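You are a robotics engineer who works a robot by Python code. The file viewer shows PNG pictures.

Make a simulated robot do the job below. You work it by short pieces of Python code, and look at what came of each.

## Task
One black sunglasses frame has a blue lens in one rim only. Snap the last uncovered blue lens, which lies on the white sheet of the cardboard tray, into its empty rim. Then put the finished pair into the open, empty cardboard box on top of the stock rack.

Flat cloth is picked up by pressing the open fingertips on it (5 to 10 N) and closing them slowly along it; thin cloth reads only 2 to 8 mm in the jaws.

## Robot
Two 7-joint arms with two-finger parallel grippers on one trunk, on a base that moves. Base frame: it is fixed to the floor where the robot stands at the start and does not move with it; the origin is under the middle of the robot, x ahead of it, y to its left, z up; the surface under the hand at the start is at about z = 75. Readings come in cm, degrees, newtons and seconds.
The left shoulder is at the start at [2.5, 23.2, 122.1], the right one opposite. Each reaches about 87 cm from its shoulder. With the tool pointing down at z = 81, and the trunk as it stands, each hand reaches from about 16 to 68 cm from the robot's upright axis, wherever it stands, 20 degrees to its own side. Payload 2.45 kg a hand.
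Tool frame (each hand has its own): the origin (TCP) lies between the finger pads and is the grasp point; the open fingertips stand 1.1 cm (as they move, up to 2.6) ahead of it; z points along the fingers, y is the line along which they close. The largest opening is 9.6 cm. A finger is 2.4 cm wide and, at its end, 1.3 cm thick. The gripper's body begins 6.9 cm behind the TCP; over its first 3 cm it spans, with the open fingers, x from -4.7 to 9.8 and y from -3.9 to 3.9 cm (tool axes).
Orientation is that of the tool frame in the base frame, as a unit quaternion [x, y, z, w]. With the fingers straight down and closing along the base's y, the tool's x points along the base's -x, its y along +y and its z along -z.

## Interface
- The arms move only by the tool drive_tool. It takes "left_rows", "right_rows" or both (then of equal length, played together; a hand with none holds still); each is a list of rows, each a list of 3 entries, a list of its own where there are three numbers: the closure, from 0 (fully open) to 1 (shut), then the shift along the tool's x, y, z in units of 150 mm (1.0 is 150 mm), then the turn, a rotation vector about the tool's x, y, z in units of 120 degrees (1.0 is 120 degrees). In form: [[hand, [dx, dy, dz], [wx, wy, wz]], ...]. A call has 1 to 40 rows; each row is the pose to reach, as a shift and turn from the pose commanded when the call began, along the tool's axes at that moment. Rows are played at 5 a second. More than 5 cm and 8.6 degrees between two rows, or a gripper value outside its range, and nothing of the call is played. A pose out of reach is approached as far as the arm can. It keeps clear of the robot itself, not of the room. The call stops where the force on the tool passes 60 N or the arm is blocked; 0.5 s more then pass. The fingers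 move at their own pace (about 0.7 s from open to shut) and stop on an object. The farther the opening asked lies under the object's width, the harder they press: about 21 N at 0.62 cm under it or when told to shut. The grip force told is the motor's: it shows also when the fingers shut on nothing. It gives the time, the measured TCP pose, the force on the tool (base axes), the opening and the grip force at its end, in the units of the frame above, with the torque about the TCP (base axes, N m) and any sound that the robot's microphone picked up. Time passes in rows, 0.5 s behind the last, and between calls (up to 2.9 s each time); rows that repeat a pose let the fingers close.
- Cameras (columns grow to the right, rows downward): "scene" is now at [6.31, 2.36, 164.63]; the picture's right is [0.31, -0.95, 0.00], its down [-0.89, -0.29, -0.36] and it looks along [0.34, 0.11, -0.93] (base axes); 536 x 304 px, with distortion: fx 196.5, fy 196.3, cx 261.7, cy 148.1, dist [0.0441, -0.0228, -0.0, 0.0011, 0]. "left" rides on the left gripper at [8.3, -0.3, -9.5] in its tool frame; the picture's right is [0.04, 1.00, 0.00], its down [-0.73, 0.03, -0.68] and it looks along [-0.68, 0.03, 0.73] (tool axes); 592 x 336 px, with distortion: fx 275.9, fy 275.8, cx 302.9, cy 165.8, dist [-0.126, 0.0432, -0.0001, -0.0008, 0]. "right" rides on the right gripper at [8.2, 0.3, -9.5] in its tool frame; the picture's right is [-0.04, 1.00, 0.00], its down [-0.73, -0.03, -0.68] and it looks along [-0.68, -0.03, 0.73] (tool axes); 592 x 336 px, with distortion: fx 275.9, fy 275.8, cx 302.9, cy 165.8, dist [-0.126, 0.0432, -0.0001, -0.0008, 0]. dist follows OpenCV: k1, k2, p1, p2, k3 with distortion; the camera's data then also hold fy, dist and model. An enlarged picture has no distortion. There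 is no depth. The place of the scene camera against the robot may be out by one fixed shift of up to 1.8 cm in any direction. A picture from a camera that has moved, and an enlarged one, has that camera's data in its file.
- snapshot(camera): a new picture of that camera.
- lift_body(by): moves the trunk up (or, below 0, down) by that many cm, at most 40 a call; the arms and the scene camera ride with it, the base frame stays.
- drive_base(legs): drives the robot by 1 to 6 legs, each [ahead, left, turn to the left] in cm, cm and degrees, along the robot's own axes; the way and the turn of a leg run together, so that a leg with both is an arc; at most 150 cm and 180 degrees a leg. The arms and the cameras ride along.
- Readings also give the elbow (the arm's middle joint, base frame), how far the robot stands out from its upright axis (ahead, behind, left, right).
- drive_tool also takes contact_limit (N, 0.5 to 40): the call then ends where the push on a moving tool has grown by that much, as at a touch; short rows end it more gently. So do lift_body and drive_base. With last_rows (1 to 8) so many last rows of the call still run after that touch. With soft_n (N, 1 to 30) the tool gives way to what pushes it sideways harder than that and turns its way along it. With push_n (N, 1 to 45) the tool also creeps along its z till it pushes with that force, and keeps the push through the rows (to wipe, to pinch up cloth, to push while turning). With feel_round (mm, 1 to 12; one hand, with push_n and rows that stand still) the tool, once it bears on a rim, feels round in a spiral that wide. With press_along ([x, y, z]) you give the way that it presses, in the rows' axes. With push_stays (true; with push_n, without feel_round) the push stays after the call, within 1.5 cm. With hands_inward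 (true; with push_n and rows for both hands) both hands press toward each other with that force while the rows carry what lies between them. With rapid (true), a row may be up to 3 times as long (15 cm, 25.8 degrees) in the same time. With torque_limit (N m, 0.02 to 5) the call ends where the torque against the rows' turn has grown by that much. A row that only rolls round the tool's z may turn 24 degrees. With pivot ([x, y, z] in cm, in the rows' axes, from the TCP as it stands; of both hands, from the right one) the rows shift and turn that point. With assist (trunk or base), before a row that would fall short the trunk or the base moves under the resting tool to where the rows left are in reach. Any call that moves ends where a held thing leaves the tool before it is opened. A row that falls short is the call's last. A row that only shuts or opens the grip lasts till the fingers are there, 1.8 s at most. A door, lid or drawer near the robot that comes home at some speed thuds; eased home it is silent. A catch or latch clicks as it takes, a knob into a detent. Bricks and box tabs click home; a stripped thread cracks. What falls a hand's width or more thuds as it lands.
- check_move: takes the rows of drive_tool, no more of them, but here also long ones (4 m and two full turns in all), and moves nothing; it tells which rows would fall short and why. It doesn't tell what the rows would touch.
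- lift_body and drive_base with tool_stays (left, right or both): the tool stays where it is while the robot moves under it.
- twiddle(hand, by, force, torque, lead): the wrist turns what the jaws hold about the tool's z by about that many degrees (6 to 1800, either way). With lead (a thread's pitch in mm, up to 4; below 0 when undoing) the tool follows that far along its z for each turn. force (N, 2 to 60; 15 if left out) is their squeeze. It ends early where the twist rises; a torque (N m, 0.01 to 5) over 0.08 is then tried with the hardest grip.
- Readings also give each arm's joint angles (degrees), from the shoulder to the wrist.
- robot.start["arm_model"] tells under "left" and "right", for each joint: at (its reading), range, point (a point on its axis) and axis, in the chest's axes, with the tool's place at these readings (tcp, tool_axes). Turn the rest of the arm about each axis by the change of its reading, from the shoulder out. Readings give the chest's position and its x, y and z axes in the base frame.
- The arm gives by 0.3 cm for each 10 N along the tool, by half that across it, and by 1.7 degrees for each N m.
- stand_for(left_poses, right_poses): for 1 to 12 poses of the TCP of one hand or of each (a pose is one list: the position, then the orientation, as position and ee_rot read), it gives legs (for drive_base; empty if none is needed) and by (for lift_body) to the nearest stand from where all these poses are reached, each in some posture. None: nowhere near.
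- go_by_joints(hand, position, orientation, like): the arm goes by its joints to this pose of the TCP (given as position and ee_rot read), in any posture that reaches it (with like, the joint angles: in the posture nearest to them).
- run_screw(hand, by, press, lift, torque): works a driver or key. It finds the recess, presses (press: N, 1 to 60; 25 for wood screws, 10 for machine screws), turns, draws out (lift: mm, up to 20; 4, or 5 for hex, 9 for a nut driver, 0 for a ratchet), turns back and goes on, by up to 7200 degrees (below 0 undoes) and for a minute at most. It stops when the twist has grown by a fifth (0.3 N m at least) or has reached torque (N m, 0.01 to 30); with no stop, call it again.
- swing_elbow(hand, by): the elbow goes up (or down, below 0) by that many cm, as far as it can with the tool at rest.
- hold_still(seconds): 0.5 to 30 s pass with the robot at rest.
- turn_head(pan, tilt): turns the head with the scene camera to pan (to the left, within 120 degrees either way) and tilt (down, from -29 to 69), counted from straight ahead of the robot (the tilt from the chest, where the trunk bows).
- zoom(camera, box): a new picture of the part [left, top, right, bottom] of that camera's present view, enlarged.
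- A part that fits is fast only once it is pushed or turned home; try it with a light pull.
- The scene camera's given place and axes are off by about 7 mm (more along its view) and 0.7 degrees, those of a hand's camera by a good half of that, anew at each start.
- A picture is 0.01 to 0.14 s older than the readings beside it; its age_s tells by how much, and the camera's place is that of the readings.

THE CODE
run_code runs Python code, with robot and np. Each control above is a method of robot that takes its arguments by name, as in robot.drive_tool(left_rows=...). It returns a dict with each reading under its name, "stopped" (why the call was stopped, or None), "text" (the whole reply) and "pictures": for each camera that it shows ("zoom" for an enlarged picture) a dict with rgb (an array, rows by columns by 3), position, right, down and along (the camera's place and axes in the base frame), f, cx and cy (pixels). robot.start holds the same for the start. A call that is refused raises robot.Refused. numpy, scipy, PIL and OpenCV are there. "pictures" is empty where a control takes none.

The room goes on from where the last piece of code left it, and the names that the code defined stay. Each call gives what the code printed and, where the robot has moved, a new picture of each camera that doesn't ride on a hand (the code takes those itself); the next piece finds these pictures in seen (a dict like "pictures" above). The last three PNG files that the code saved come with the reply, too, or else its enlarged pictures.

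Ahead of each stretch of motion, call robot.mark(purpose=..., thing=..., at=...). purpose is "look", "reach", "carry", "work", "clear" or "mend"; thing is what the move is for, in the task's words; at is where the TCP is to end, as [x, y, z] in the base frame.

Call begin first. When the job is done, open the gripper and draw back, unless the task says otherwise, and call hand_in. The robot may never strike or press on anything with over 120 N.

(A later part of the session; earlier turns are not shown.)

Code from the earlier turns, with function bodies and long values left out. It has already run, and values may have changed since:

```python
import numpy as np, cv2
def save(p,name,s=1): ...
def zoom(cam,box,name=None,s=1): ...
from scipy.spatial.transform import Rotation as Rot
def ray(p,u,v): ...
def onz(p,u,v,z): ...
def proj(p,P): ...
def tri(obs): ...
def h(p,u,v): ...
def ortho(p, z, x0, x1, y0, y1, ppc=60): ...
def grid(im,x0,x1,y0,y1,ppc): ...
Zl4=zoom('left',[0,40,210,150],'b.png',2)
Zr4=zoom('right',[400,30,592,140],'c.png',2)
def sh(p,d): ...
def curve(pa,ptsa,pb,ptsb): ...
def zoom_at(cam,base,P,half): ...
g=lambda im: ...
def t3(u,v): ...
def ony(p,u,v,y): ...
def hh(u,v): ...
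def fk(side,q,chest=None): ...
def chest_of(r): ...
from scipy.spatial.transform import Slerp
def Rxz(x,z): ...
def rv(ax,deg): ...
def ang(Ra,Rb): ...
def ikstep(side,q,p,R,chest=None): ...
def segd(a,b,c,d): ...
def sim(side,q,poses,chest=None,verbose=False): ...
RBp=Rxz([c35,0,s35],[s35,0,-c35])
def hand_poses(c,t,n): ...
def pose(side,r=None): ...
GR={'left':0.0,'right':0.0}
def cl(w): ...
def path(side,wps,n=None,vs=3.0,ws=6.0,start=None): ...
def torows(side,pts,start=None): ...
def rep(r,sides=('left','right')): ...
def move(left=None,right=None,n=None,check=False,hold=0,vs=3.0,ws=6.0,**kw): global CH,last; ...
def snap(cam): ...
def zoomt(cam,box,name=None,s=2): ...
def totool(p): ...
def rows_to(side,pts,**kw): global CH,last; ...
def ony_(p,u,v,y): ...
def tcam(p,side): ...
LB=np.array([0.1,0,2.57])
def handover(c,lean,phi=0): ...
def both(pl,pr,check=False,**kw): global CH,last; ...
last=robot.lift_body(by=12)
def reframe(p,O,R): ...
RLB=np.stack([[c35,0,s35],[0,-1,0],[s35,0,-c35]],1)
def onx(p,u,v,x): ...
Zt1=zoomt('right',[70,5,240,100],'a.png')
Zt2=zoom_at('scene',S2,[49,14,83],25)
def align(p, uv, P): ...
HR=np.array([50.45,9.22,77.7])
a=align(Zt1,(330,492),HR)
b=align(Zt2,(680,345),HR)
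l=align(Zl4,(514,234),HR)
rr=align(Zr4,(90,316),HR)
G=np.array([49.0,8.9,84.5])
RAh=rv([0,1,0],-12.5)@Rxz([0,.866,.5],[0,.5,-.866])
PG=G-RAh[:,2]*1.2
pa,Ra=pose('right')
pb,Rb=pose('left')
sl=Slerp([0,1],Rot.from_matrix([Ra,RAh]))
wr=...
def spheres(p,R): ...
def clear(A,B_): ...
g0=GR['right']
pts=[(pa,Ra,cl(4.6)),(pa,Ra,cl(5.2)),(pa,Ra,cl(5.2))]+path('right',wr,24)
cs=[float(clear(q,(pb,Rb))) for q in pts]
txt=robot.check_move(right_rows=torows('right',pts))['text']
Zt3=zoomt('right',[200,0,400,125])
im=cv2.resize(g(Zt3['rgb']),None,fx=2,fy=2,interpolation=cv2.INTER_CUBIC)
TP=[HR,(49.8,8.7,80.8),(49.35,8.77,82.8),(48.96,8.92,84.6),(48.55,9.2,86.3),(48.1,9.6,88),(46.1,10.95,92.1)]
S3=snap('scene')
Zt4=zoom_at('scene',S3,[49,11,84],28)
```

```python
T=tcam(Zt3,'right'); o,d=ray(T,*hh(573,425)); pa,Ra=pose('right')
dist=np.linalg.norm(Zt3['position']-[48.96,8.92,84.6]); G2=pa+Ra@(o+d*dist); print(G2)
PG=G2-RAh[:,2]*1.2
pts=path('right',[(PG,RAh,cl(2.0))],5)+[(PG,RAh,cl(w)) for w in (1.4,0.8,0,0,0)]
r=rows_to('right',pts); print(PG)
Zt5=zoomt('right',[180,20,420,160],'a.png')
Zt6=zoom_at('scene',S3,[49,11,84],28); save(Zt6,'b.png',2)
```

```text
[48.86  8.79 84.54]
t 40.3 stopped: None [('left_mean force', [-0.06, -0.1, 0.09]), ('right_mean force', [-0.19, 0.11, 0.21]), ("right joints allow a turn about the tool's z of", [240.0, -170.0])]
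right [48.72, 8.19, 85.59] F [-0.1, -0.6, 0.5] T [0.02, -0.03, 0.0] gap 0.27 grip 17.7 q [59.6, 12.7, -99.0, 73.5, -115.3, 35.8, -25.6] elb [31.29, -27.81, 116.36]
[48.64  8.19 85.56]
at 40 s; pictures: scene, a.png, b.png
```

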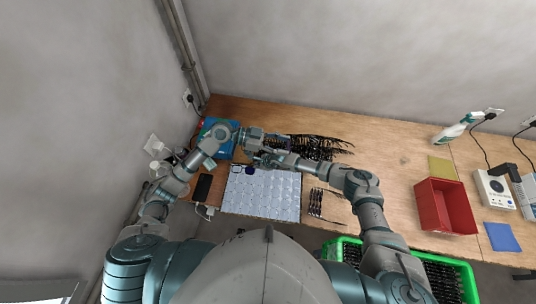

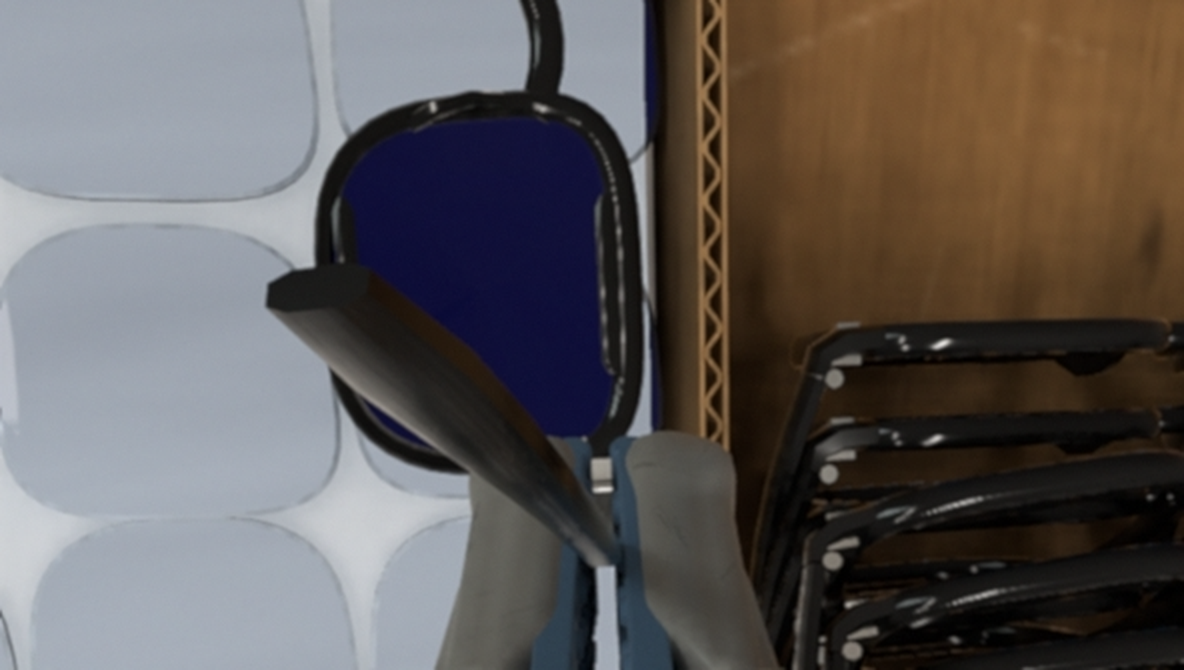

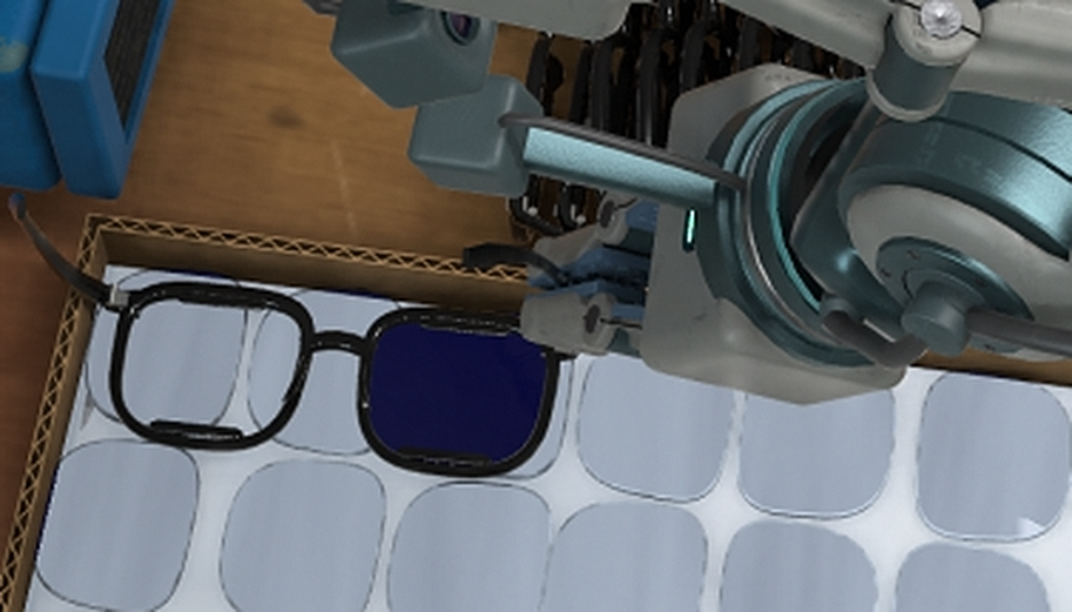

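```python
pa,Ra=pose('right'); pb,Rb=pose('left'); PAg=(pa,Ra)
rim0=np.array([48.8,19.65,77.5]); c=np.array([44,6,77.5]); Y=rv([0,0,1],-25)
tW=Y@[1,0,0]; oW=Y@[0,1,0]
PAw=c+Y@(pa-rim0)
wr=[(pa+[-0.5,-0.5,1.0],Ra),(0.5*(pa+PAw)+[0,0,1.6],rv([0,0,1],-10)@Ra),(PAw+[0.1,0.1,1.0],Y@Ra),(PAw,Y@Ra)]
RBw=Y@RBp
def Bat(lens,R=None):
    R=RBw if R is None else R; return np.array(lens)-R@LB
sl=Slerp([0,1],Rot.from_matrix([Rb,RBw]))
hov=Bat(c-4.0*tW-0.8*oW+[0,0,5.5])
wl=[(np.array([46,6,113]),sl(0.3).as_matrix()),(np.array([42.5,12.5,99]),sl(0.8).as_matrix()),(hov+[-1.8,2.5,5],RBw),(hov,RBw)]
print(sim('left',last['left_joint angles'],wl,verbose=True))
pr=path('right',wr,13); pl=[(pb,Rb,GR['left'])]*2+path('left',wl,26)
prr=pr+[pr[-1]]*20
print([float(clear(a,b)) for a,b in zip(pl,prr)])
TEMPL=np.array([(1.6,3.1,0.2),(1.1,3.7,1.9),(0.6,4.2,4.3),(0.05,4.2,7),(-0.55,3.9,9.4),(-1.3,3.4,12),(-2.6,2.9,14.1)])
TEMPR=np.array([(1.6,-10.4,0.2),(0.15,-10.7,7.1),(-0.7,-10,10.5),(-2.7,-8.7,14.6)])
BOX=[((-1.3,1.3),(-4.7,4.7),(-7,2.4)),((-2.4,2.4),(-3.9,3.9),(-12.5,-6.9)),((-4.7,0),(-2,2),(-12,-7.5)),((-4.3,4.3),(-4.3,4.3),(-17,-11.5)),((6.7,10.3),(-1.7,1.1),(-12.5,-8.3)),((3,8),(-0.9,0.7),(-14.5,-10.5)),((-2,2.2),(-2.6,2.6),(1.2,4)),((-6.5,6.5),(-6.5,6.5),(-27,-16))]
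def boxd(P,p,R,BOX=BOX):
    Q=(np.atleast_2d(P)-p)@R; d=[]
    for b in BOX:
        b=np.array(b); d.append(np.linalg.norm(np.maximum(0,np.maximum(b[:,0]-Q,Q-b[:,1])),axis=1).min())
    return round(float(min(d)),1)
TW=np.vstack([TEMPL,TEMPR])@Y.T+c
print([boxd(TW,a[0],a[1]) for a in pl])
both(pl,pr,check=True)
```

```text
left [ 43.  32. -37.  99.  98. -81. -87.] elbow [ 24.  40. 114.] wrist [ 49.  23. 125.] 0.0
left [  36.   45.  -55.  118.   53.  -73. -126.] elbow [ 19.  46. 114.] wrist [ 37.  20. 118.] 0.0
left [  24.   43.  -69.  122.   10.  -66. -129.] elbow [ 14.  44. 110.] wrist [ 26.  15. 107.] 0.0
left [  23.   36.  -71.  111.    7.  -60. -129.] elbow [ 14.  41. 108.] wrist [ 28.  13. 102.] 0.0
(185, np.float64(0.0), np.float64(15.2), 21, 46, array([  23.,   36.,  -71.,  111.,    7.,  -60., -129.]))
[5.8, 5.1, 4.7, 4.4, 4.5, 5.2, 6.5, 8.5, 10.3, 10.4, 10.3, 10.3, 10.0, 9.6, 9.3, 9.0, 8.7, 8.5, 8.3, 8.1, 7.4, 6.6, 6.4, 6.7, 5.6, 4.5, 4.0, 3.9]
[19.1, 19.1, 19.1, 19.0, 18.7, 18.6, 18.9, 19.6, 19.3, 17.9, 16.2, 14.6, 13.2, 11.9, 10.7, 9.3, 7.9, 6.5, 5.2, 3.7, 2.1, 0.8, 2.2, 3.2, 3.2, 3.2, 3.1, 3.2]
every row is in reach
at 40 s; pictures: scene
```

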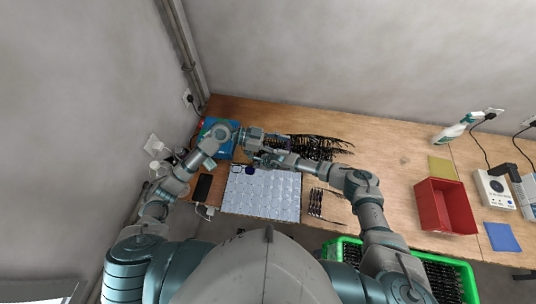

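```python
wl=[(np.array([45,6,113]),sl(0.3).as_matrix()),(np.array([39.5,12.5,99]),sl(0.8).as_matrix()),(hov+[-3.0,2.0,5],RBw),(hov,RBw)]
res=sim('left',last['left_joint angles'],wl); print(res)
pl=[(pb,Rb,GR['left'])]*2+path('left',wl,26)
c1=[float(clear(a,b)) for a,b in zip(pl,prr)]; c2=[boxd(TW,a[0],a[1]) for a in pl]; print(min(c1),min(c2))
if min(c1)>2 and min(c2)>2 and res[4]<50:
    robot.mark(purpose='carry',thing='blue lens to the empty rim, frame to the middle of the tray',at=Bat(c+[0,0,0.7]).tolist())
    r=both(pl,pr)
    L5=snap('left'); R5=snap('right'); save(L5,'a.png',2); save(R5,'b.png',2)
    S5=snap('scene'); Zt7=zoom_at('scene',S5,[41,3,85],42); save(Zt7,'c.png',2)
```

```text
(186, np.float64(0.0), np.float64(15.3), 18, 47, array([  23.,   36.,  -71.,  111.,    7.,  -60., -129.]))
3.9 2.3
t 42.2 stopped: stopped in row 8 (right hand): the held thing left the tool; the commanded pose is now the measured one [("left joints allow a turn about the tool's z of", [100.0, -250.0]), ("right joints allow a turn about the tool's z of", [230.0, -240.0]), ('stopped in row 8 (right hand)', 'the held thing left the tool; the commanded pose is now the measured one')]
left [44.43, 3.1, 116.02] F [0.4, -0.7, 0.2] T [0.02, -0.01, -0.03] gap 4.76 grip 12.8 q [38.0, 31.1, -33.5, 104.7, 101.8, -73.0, -69.0] elb [22.52, 39.53, 112.05]
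right [42.06, -0.38, 87.14] F [0.3, 0.0, -0.5] T [0.02, 0.0, 0.02] gap 0.0 grip 16.8 q [52.6, 30.7, -94.8, 101.6, -144.7, 45.9, 7.7] elb [26.71, -38.07, 114.77]
at 42 s; pictures: scene, a.png, b.png, c.png
```

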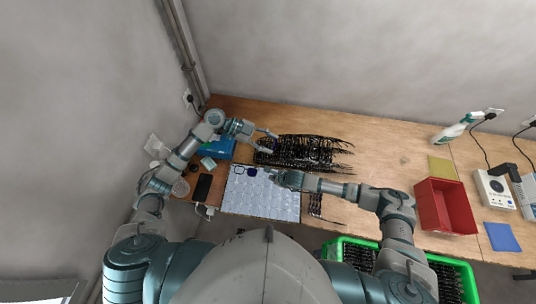

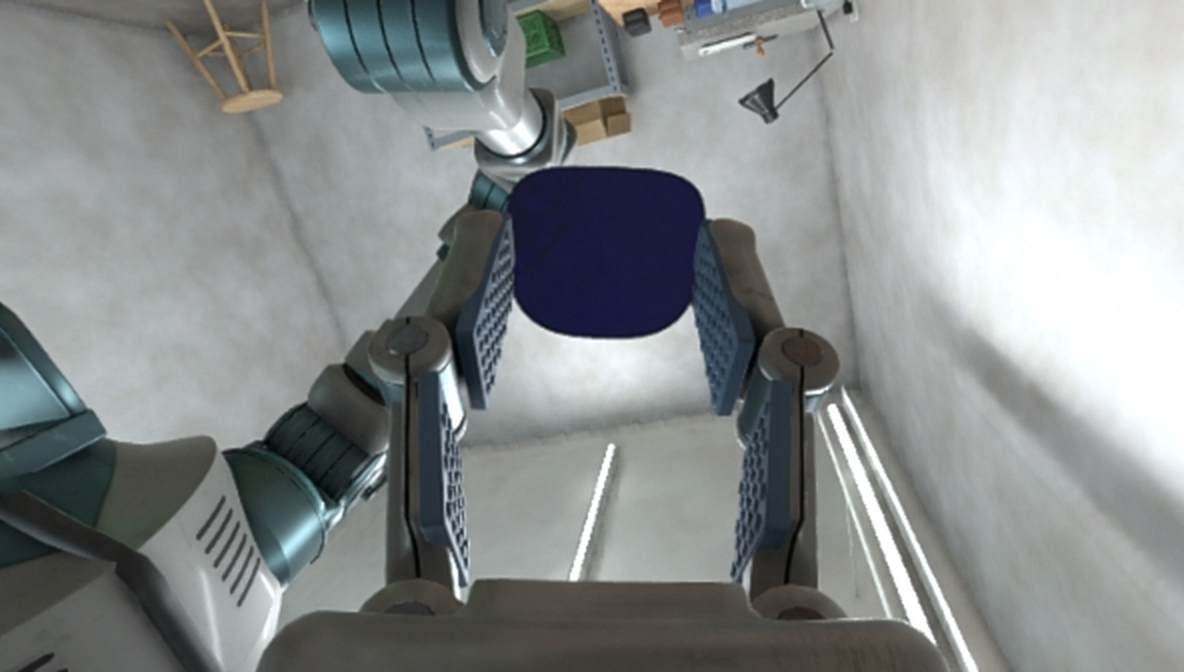

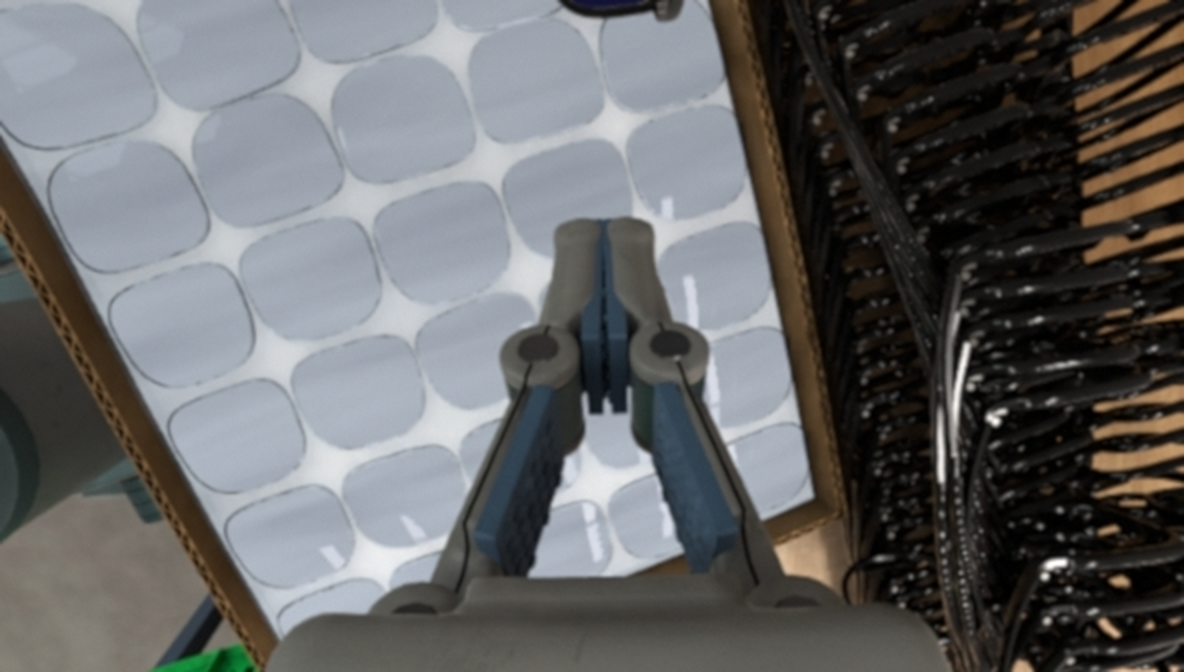

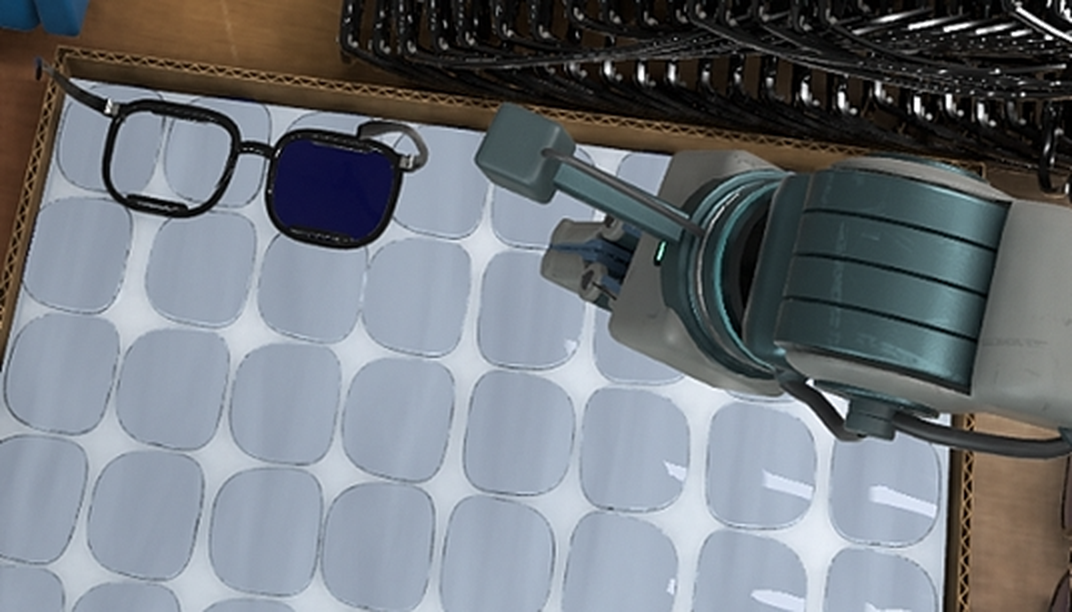

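```python
Zt8=zoom_at('scene',S5,[48,14,82],26); save(Zt8,'a.png',2)
B=(41,54,5,26)
b=sh(Zt8,[0,-1.3,0])
save(grid(ortho(b,77.4,*B,55),*B,55),'b.png')
save(grid(ortho(sh(Zt2,[0,-1.3,0]),77.4,*B,55),*B,55),'c.png')
```

```text
at 42 s; pictures: a.png, b.png, c.png
```

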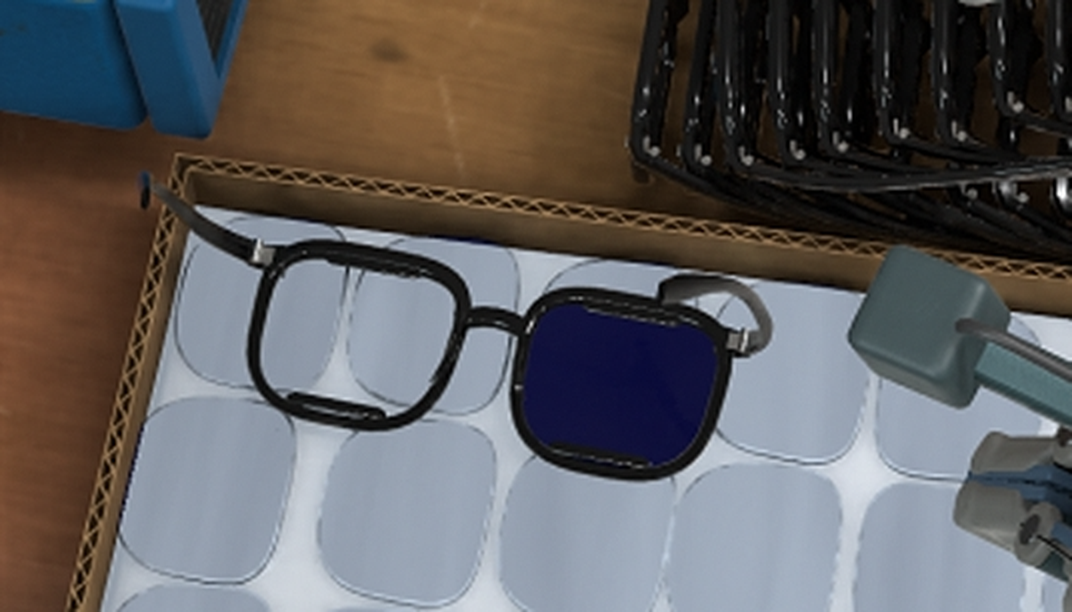

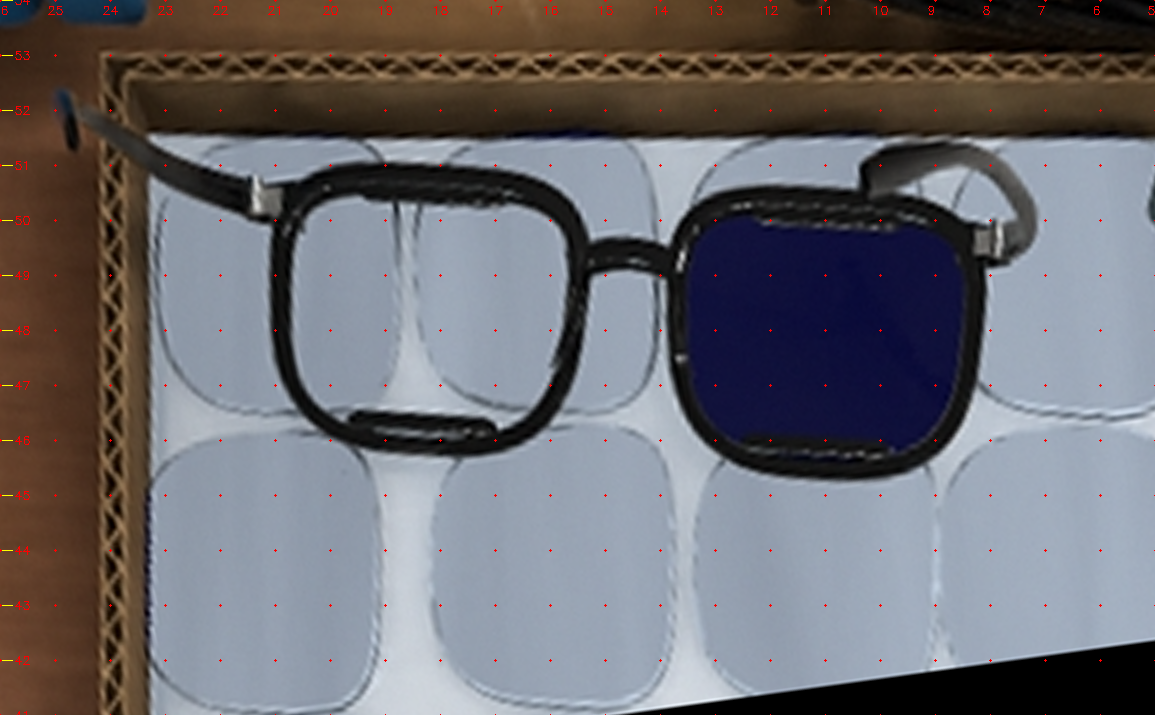

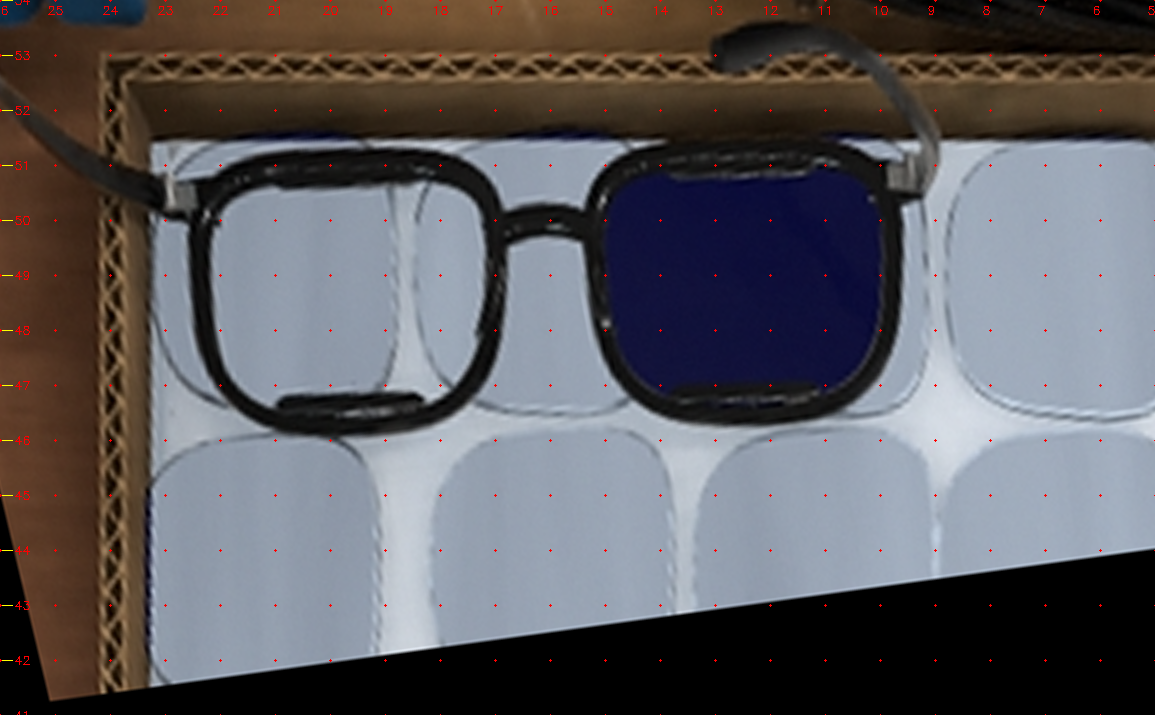

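```python
GR['right']=1.0
pa,Ra=pose('right'); pb,Rb=pose('left')
c=np.array([48.25,18.1,77.55]); Y=rv([0,0,1],-4)@rv([0,1,0],-4)
tW=Y@[1,0,0]; oW=Y@[0,1,0]; uW=Y@[0,0,1]; RBw=Y@RBp
TW=np.vstack([TEMPL,TEMPR])@Y.T+c
sl=Slerp([0,1],Rot.from_matrix([Rb,RBw]))
hov=Bat(c-3.6*tW-0.3*oW+uW*4.2)
wl=[(np.array([44,8,110]),sl(0.25).as_matrix()),(np.array([39.5,15,97]),sl(0.8).as_matrix()),(hov+[-3.2,-0.5,5],RBw),(hov,RBw)]
res=sim('left',last['left_joint angles'],wl+[(Bat(c),RBw)],verbose=True); print(res)
pl=path('left',wl,21)
c1=[float(clear(a,(pa,Ra))) for a in pl]; c2=[boxd(TW,a[0],a[1]) for a in pl]; print(c1,c2)
txt=robot.check_move(left_rows=torows('left',pl))['text']; print(txt)
if min(c1)>2 and min(c2)>1.5 and res[4]<50 and res[2]>12 and txt.startswith('every'):
    robot.mark(purpose='carry',thing='blue lens to the empty rim',at=Bat(c+[0,0,0.7]).tolist())
    r=rows_to('left',pl)
    L6=snap('left'); save(L6,'a.png',2)
    S6=snap('scene'); Zt9=zoom_at('scene',S6,[41,22,90],60); save(Zt9,'c.png',2)
```

```text
left [ 40.  37. -39. 106.  90. -80. -86.] elbow [ 22.  42. 114.] wrist [ 45.  23. 124.] 0.0
left [  32.   49.  -61.  127.   33.  -76. -103.] elbow [ 16.  47. 114.] wrist [ 31.  19. 115.] 0.0
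left [  24.   48.  -71.  119.   -0.  -67. -106.] elbow [ 13.  47. 112.] wrist [ 26.  19. 104.] 0.0
left [  24.   44.  -71.  106.   -1.  -58. -106.] elbow [ 14.  45. 110.] wrist [30. 19. 99.] 0.0
left [  27.   38.  -72.   93.   -0.  -50. -107.] elbow [ 16.  42. 109.] wrist [34. 19. 96.] 0.0
(165, np.float64(0.0), np.float64(15.3), 17, 47, array([  27.,   38.,  -72.,   93.,   -0.,  -50., -107.]))
[7.9, 7.9, 7.9, 7.6, 6.3, 5.3, 4.4, 3.8, 3.5, 3.4, 3.6, 4.2, 5.1, 5.8, 6.9, 8.4, 9.3, 10.2, 10.1, 10.1, 10.1] [18.8, 19.0, 19.0, 17.1, 14.9, 12.9, 11.2, 9.8, 8.7, 8.0, 7.3, 6.5, 5.3, 4.0, 3.4, 2.9, 3.5, 3.9, 3.3, 2.8, 2.5]
every row is in reach
t 47.6 stopped: None [("left joints allow a turn about the tool's z of", [120.0, -240.0])]
left [42.69, 18.28, 83.43] F [0.6, 0.3, 0.9] T [-0.01, -0.01, 0.01] gap 4.76 grip 12.9 q [24.7, 43.8, -72.2, 107.0, -1.7, -59.1, -105.1] elb [14.04, 44.9, 110.08]
at 48 s; pictures: scene, a.png, c.png
```

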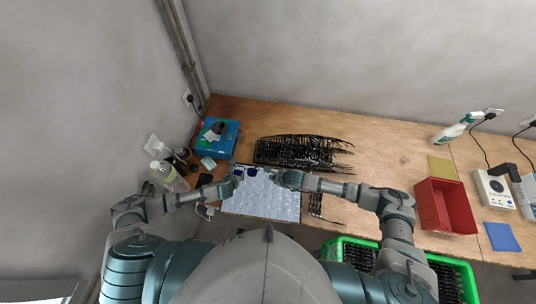

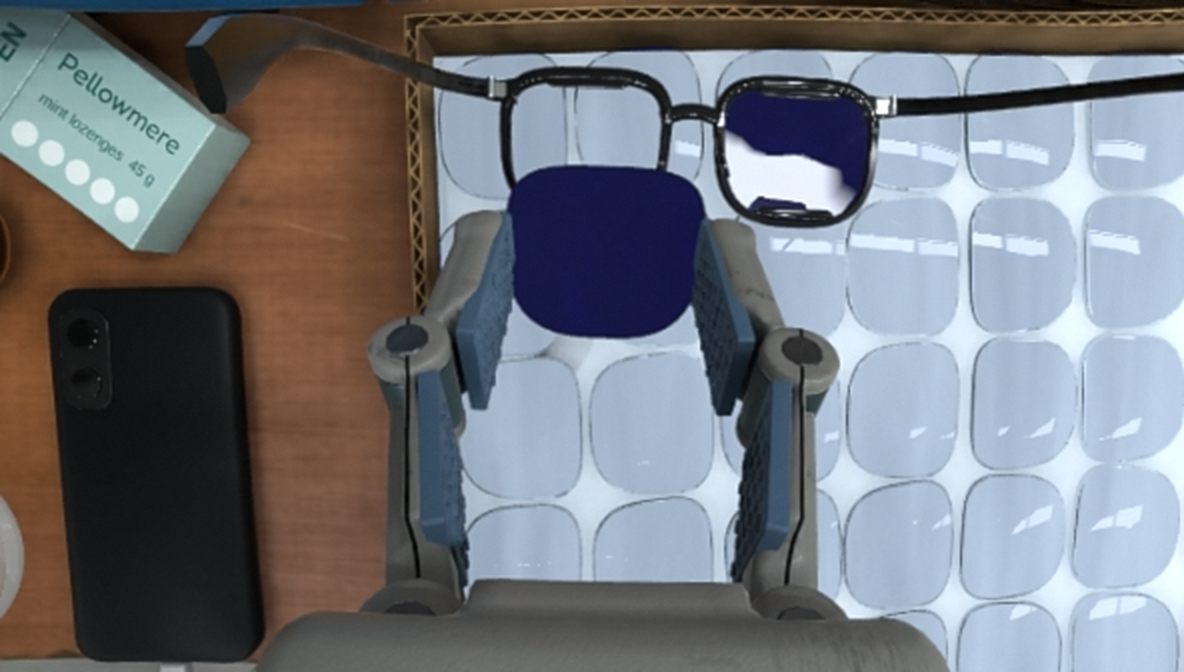

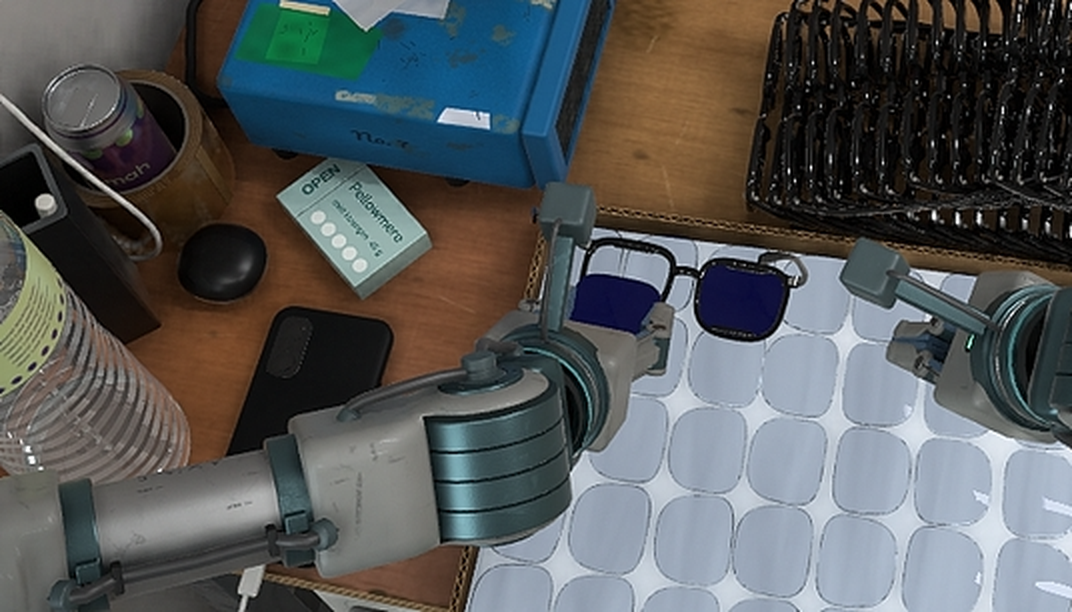

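```python
Zc1=zoomt('left',[230,20,460,150],'a.png')
Zc2=zoomt('left',[235,24,365,98]); save(g(Zc2['rgb']),'b.png',2)
Zc3=zoomt('left',[215,62,395,180])
def Bview(p): return reframe(tcam(p,'left'),LB,RLB)
B=(0,7.5,-11.5,4.5)
save(grid(g(ortho(Bview(Zc1),-4.2,*B,90)),*B,90),'c.png')
```

```text
at 48 s; pictures: a.png, b.png, c.png
```

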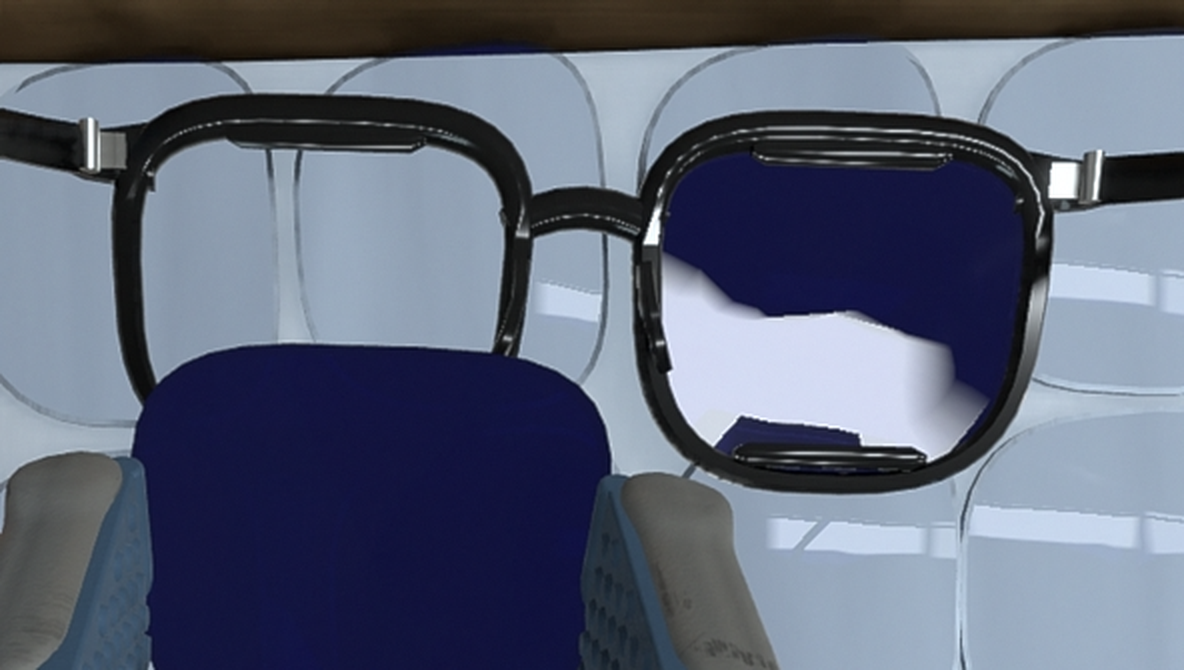

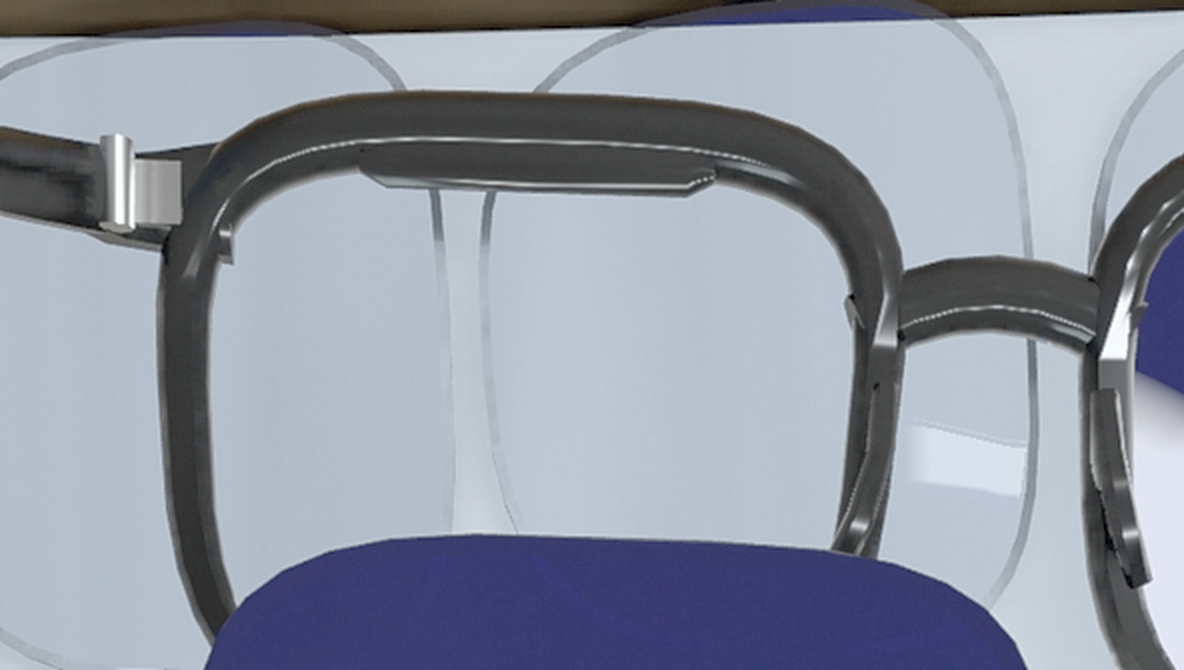

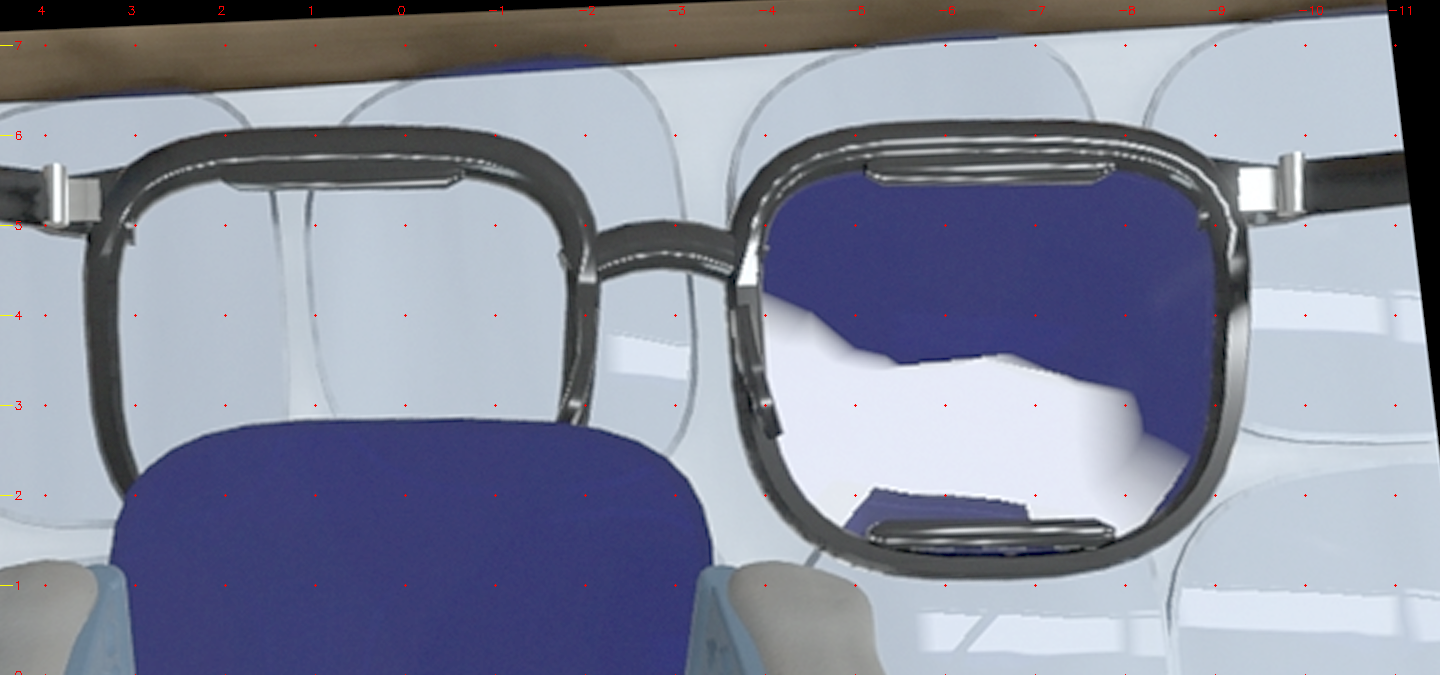

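```python
def bluemask(im):
    im=im.astype(int); return ((im[...,2]>im[...,1]*1.7+4)&(im[...,2]>25)).astype(np.uint8)
B=(-3.5,3.5,-3.5,3.5); o_=ortho(Bview(Zc3),0,*B,100); m=bluemask(o_)
n_,lab,st,cen=cv2.connectedComponentsWithStats(m); k=1+np.argmax(st[1:,4]); x,y,w_,h_,_=st[k]
lens_c=np.array([3.5-(y+h_/2)/100,3.5-(x+w_/2)/100]); print('lens',lens_c,w_/100,h_/100)
pb,Rb=pose('left'); RL=Rb@RLB
d=np.array([3.545-lens_c[0],0.70-lens_c[1],-2.85])
RB2=rv(RL[:,2],0.3)@Rb
lens_t=pb+Rb@LB+RL@d
r=move(left=[(Bat(lens_t-RL@[0.5,0.05,-0.6],RB2),RB2),(Bat(lens_t,RB2),RB2)],n=7); print(Bat(lens_t,RB2))
Zd1=zoomt('left',[205,55,515,190],'a.png')
B=(-3.5,3.5,-11.5,4.5)
save(grid(g(ortho(Bview(Zd1),-1.35,*B,90)),*B,90),'b.png')
Zd2=zoom_at('scene',S6,[48.5,18,79],20); save(g(Zd2['rgb']),'c.png',2)
```

```text
lens [-0.08  0.02] 5.19 4.5
t 49.4 stopped: None [("left joints allow a turn about the tool's z of", [120.0, -230.0])]
left [46.48, 18.5, 80.74] F [0.6, 0.5, 0.3] T [-0.02, 0.0, -0.01] gap 4.76 grip 13.5 q [27.5, 39.8, -72.3, 96.3, 0.3, -52.8, -107.0] elb [15.76, 42.84, 109.62]
[46.55 18.7  80.84]
at 49 s; pictures: scene, a.png, b.png, c.png
```

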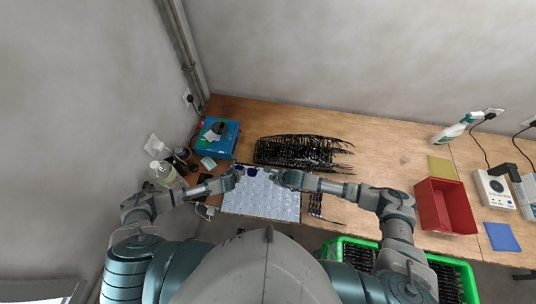

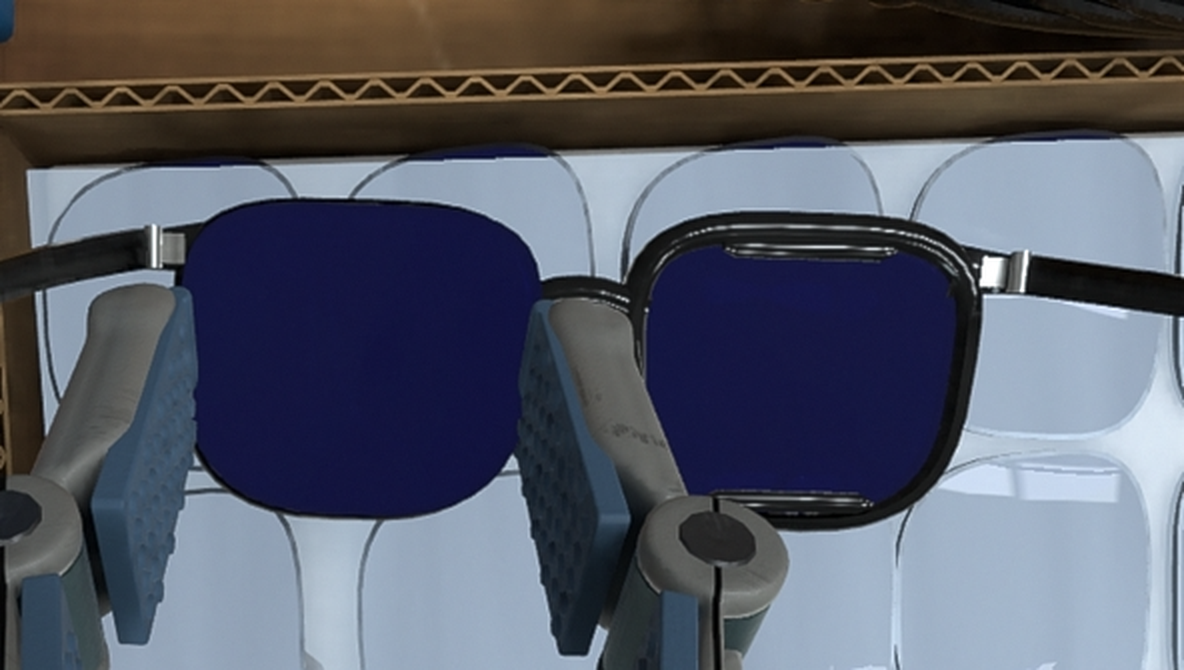

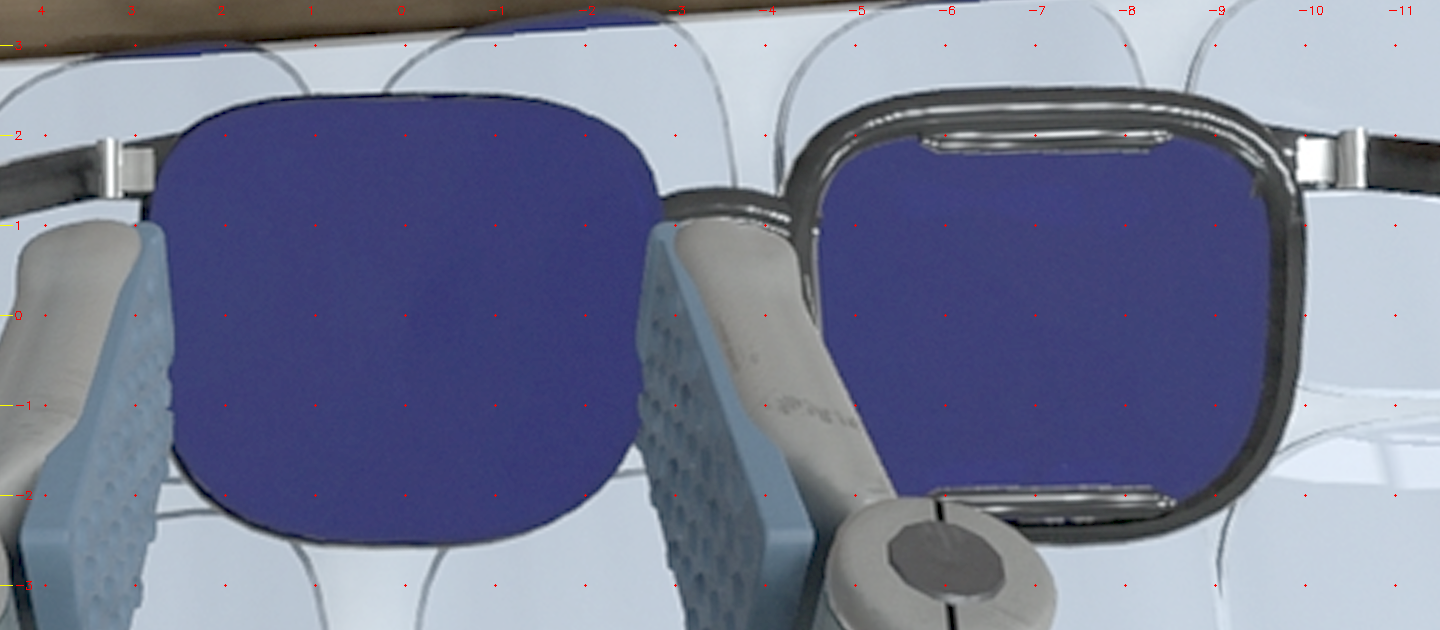

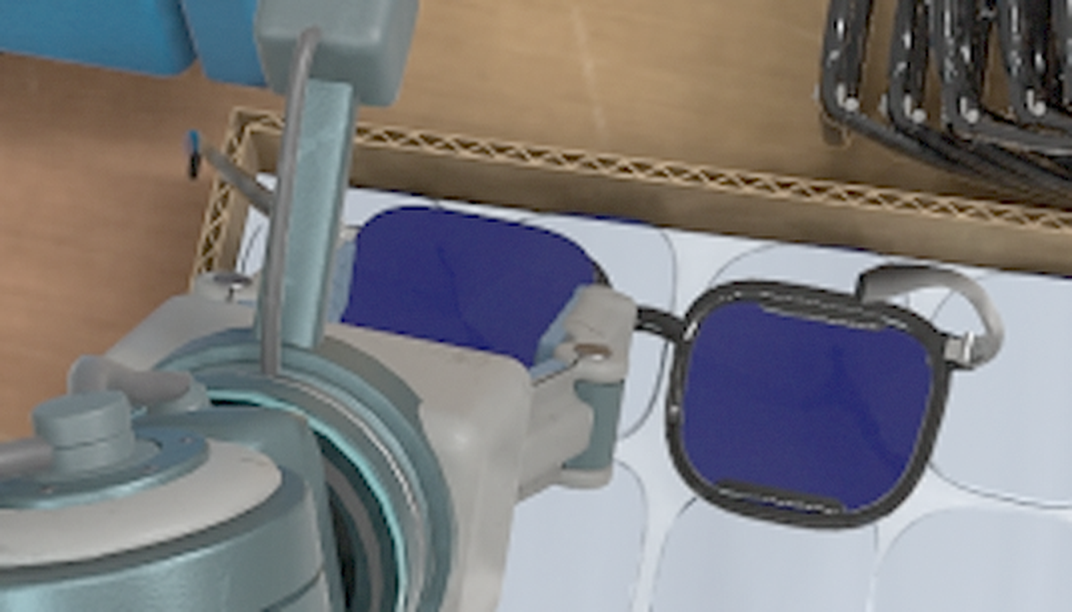

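```python
def nudgeB(d,yaw=0,n=3,w=None,**kw):
    pb,Rb=pose('left'); RL=Rb@RLB; L0_=pb+Rb@LB; pts=[]
    for i in range(1,n+1):
        s=i/n; R=rv(RL[:,2],yaw*s)@Rb
        pts.append((Bat(L0_+RL@np.array(d)*s,R),R,GR['left'] if w is None else GR['left']+(cl(w)-GR['left'])*s))
    return rows_to('left',pts,**kw)
def lookB(z,scene=True):
    Z=zoomt('left',[205,55,515,190]); B=(-3.5,3.5,-11.5,4.5)
    save(grid(g(ortho(Bview(Z),z,*B,90)),*B,90),'a.png')
    Z2=zoomt('left',[215,62,395,180]); save(g(Z2['rgb']),'b.png',2)
    Z3=zoom_at('scene',S6,[48.5,18,79],20); save(g(Z3['rgb']),'c.png',2)
    return Z,Z2,Z3
r=nudgeB([-0.02,0.08,-0.68],yaw=0.4,n=4,contact_limit=2.5)
E1=lookB(-0.67)
```

```text
t 50.5 stopped: None [("left joints allow a turn about the tool's z of", [120.0, -230.0])]
left [46.55, 18.69, 80.07] F [-0.4, -0.5, -0.5] T [0.04, 0.01, -0.03] gap 4.76 grip 12.7 q [27.1, 39.1, -72.2, 94.9, -0.3, -52.1, -106.4] elb [15.74, 42.9, 109.37]
at 50 s; pictures: scene, a.png, b.png, c.png
```

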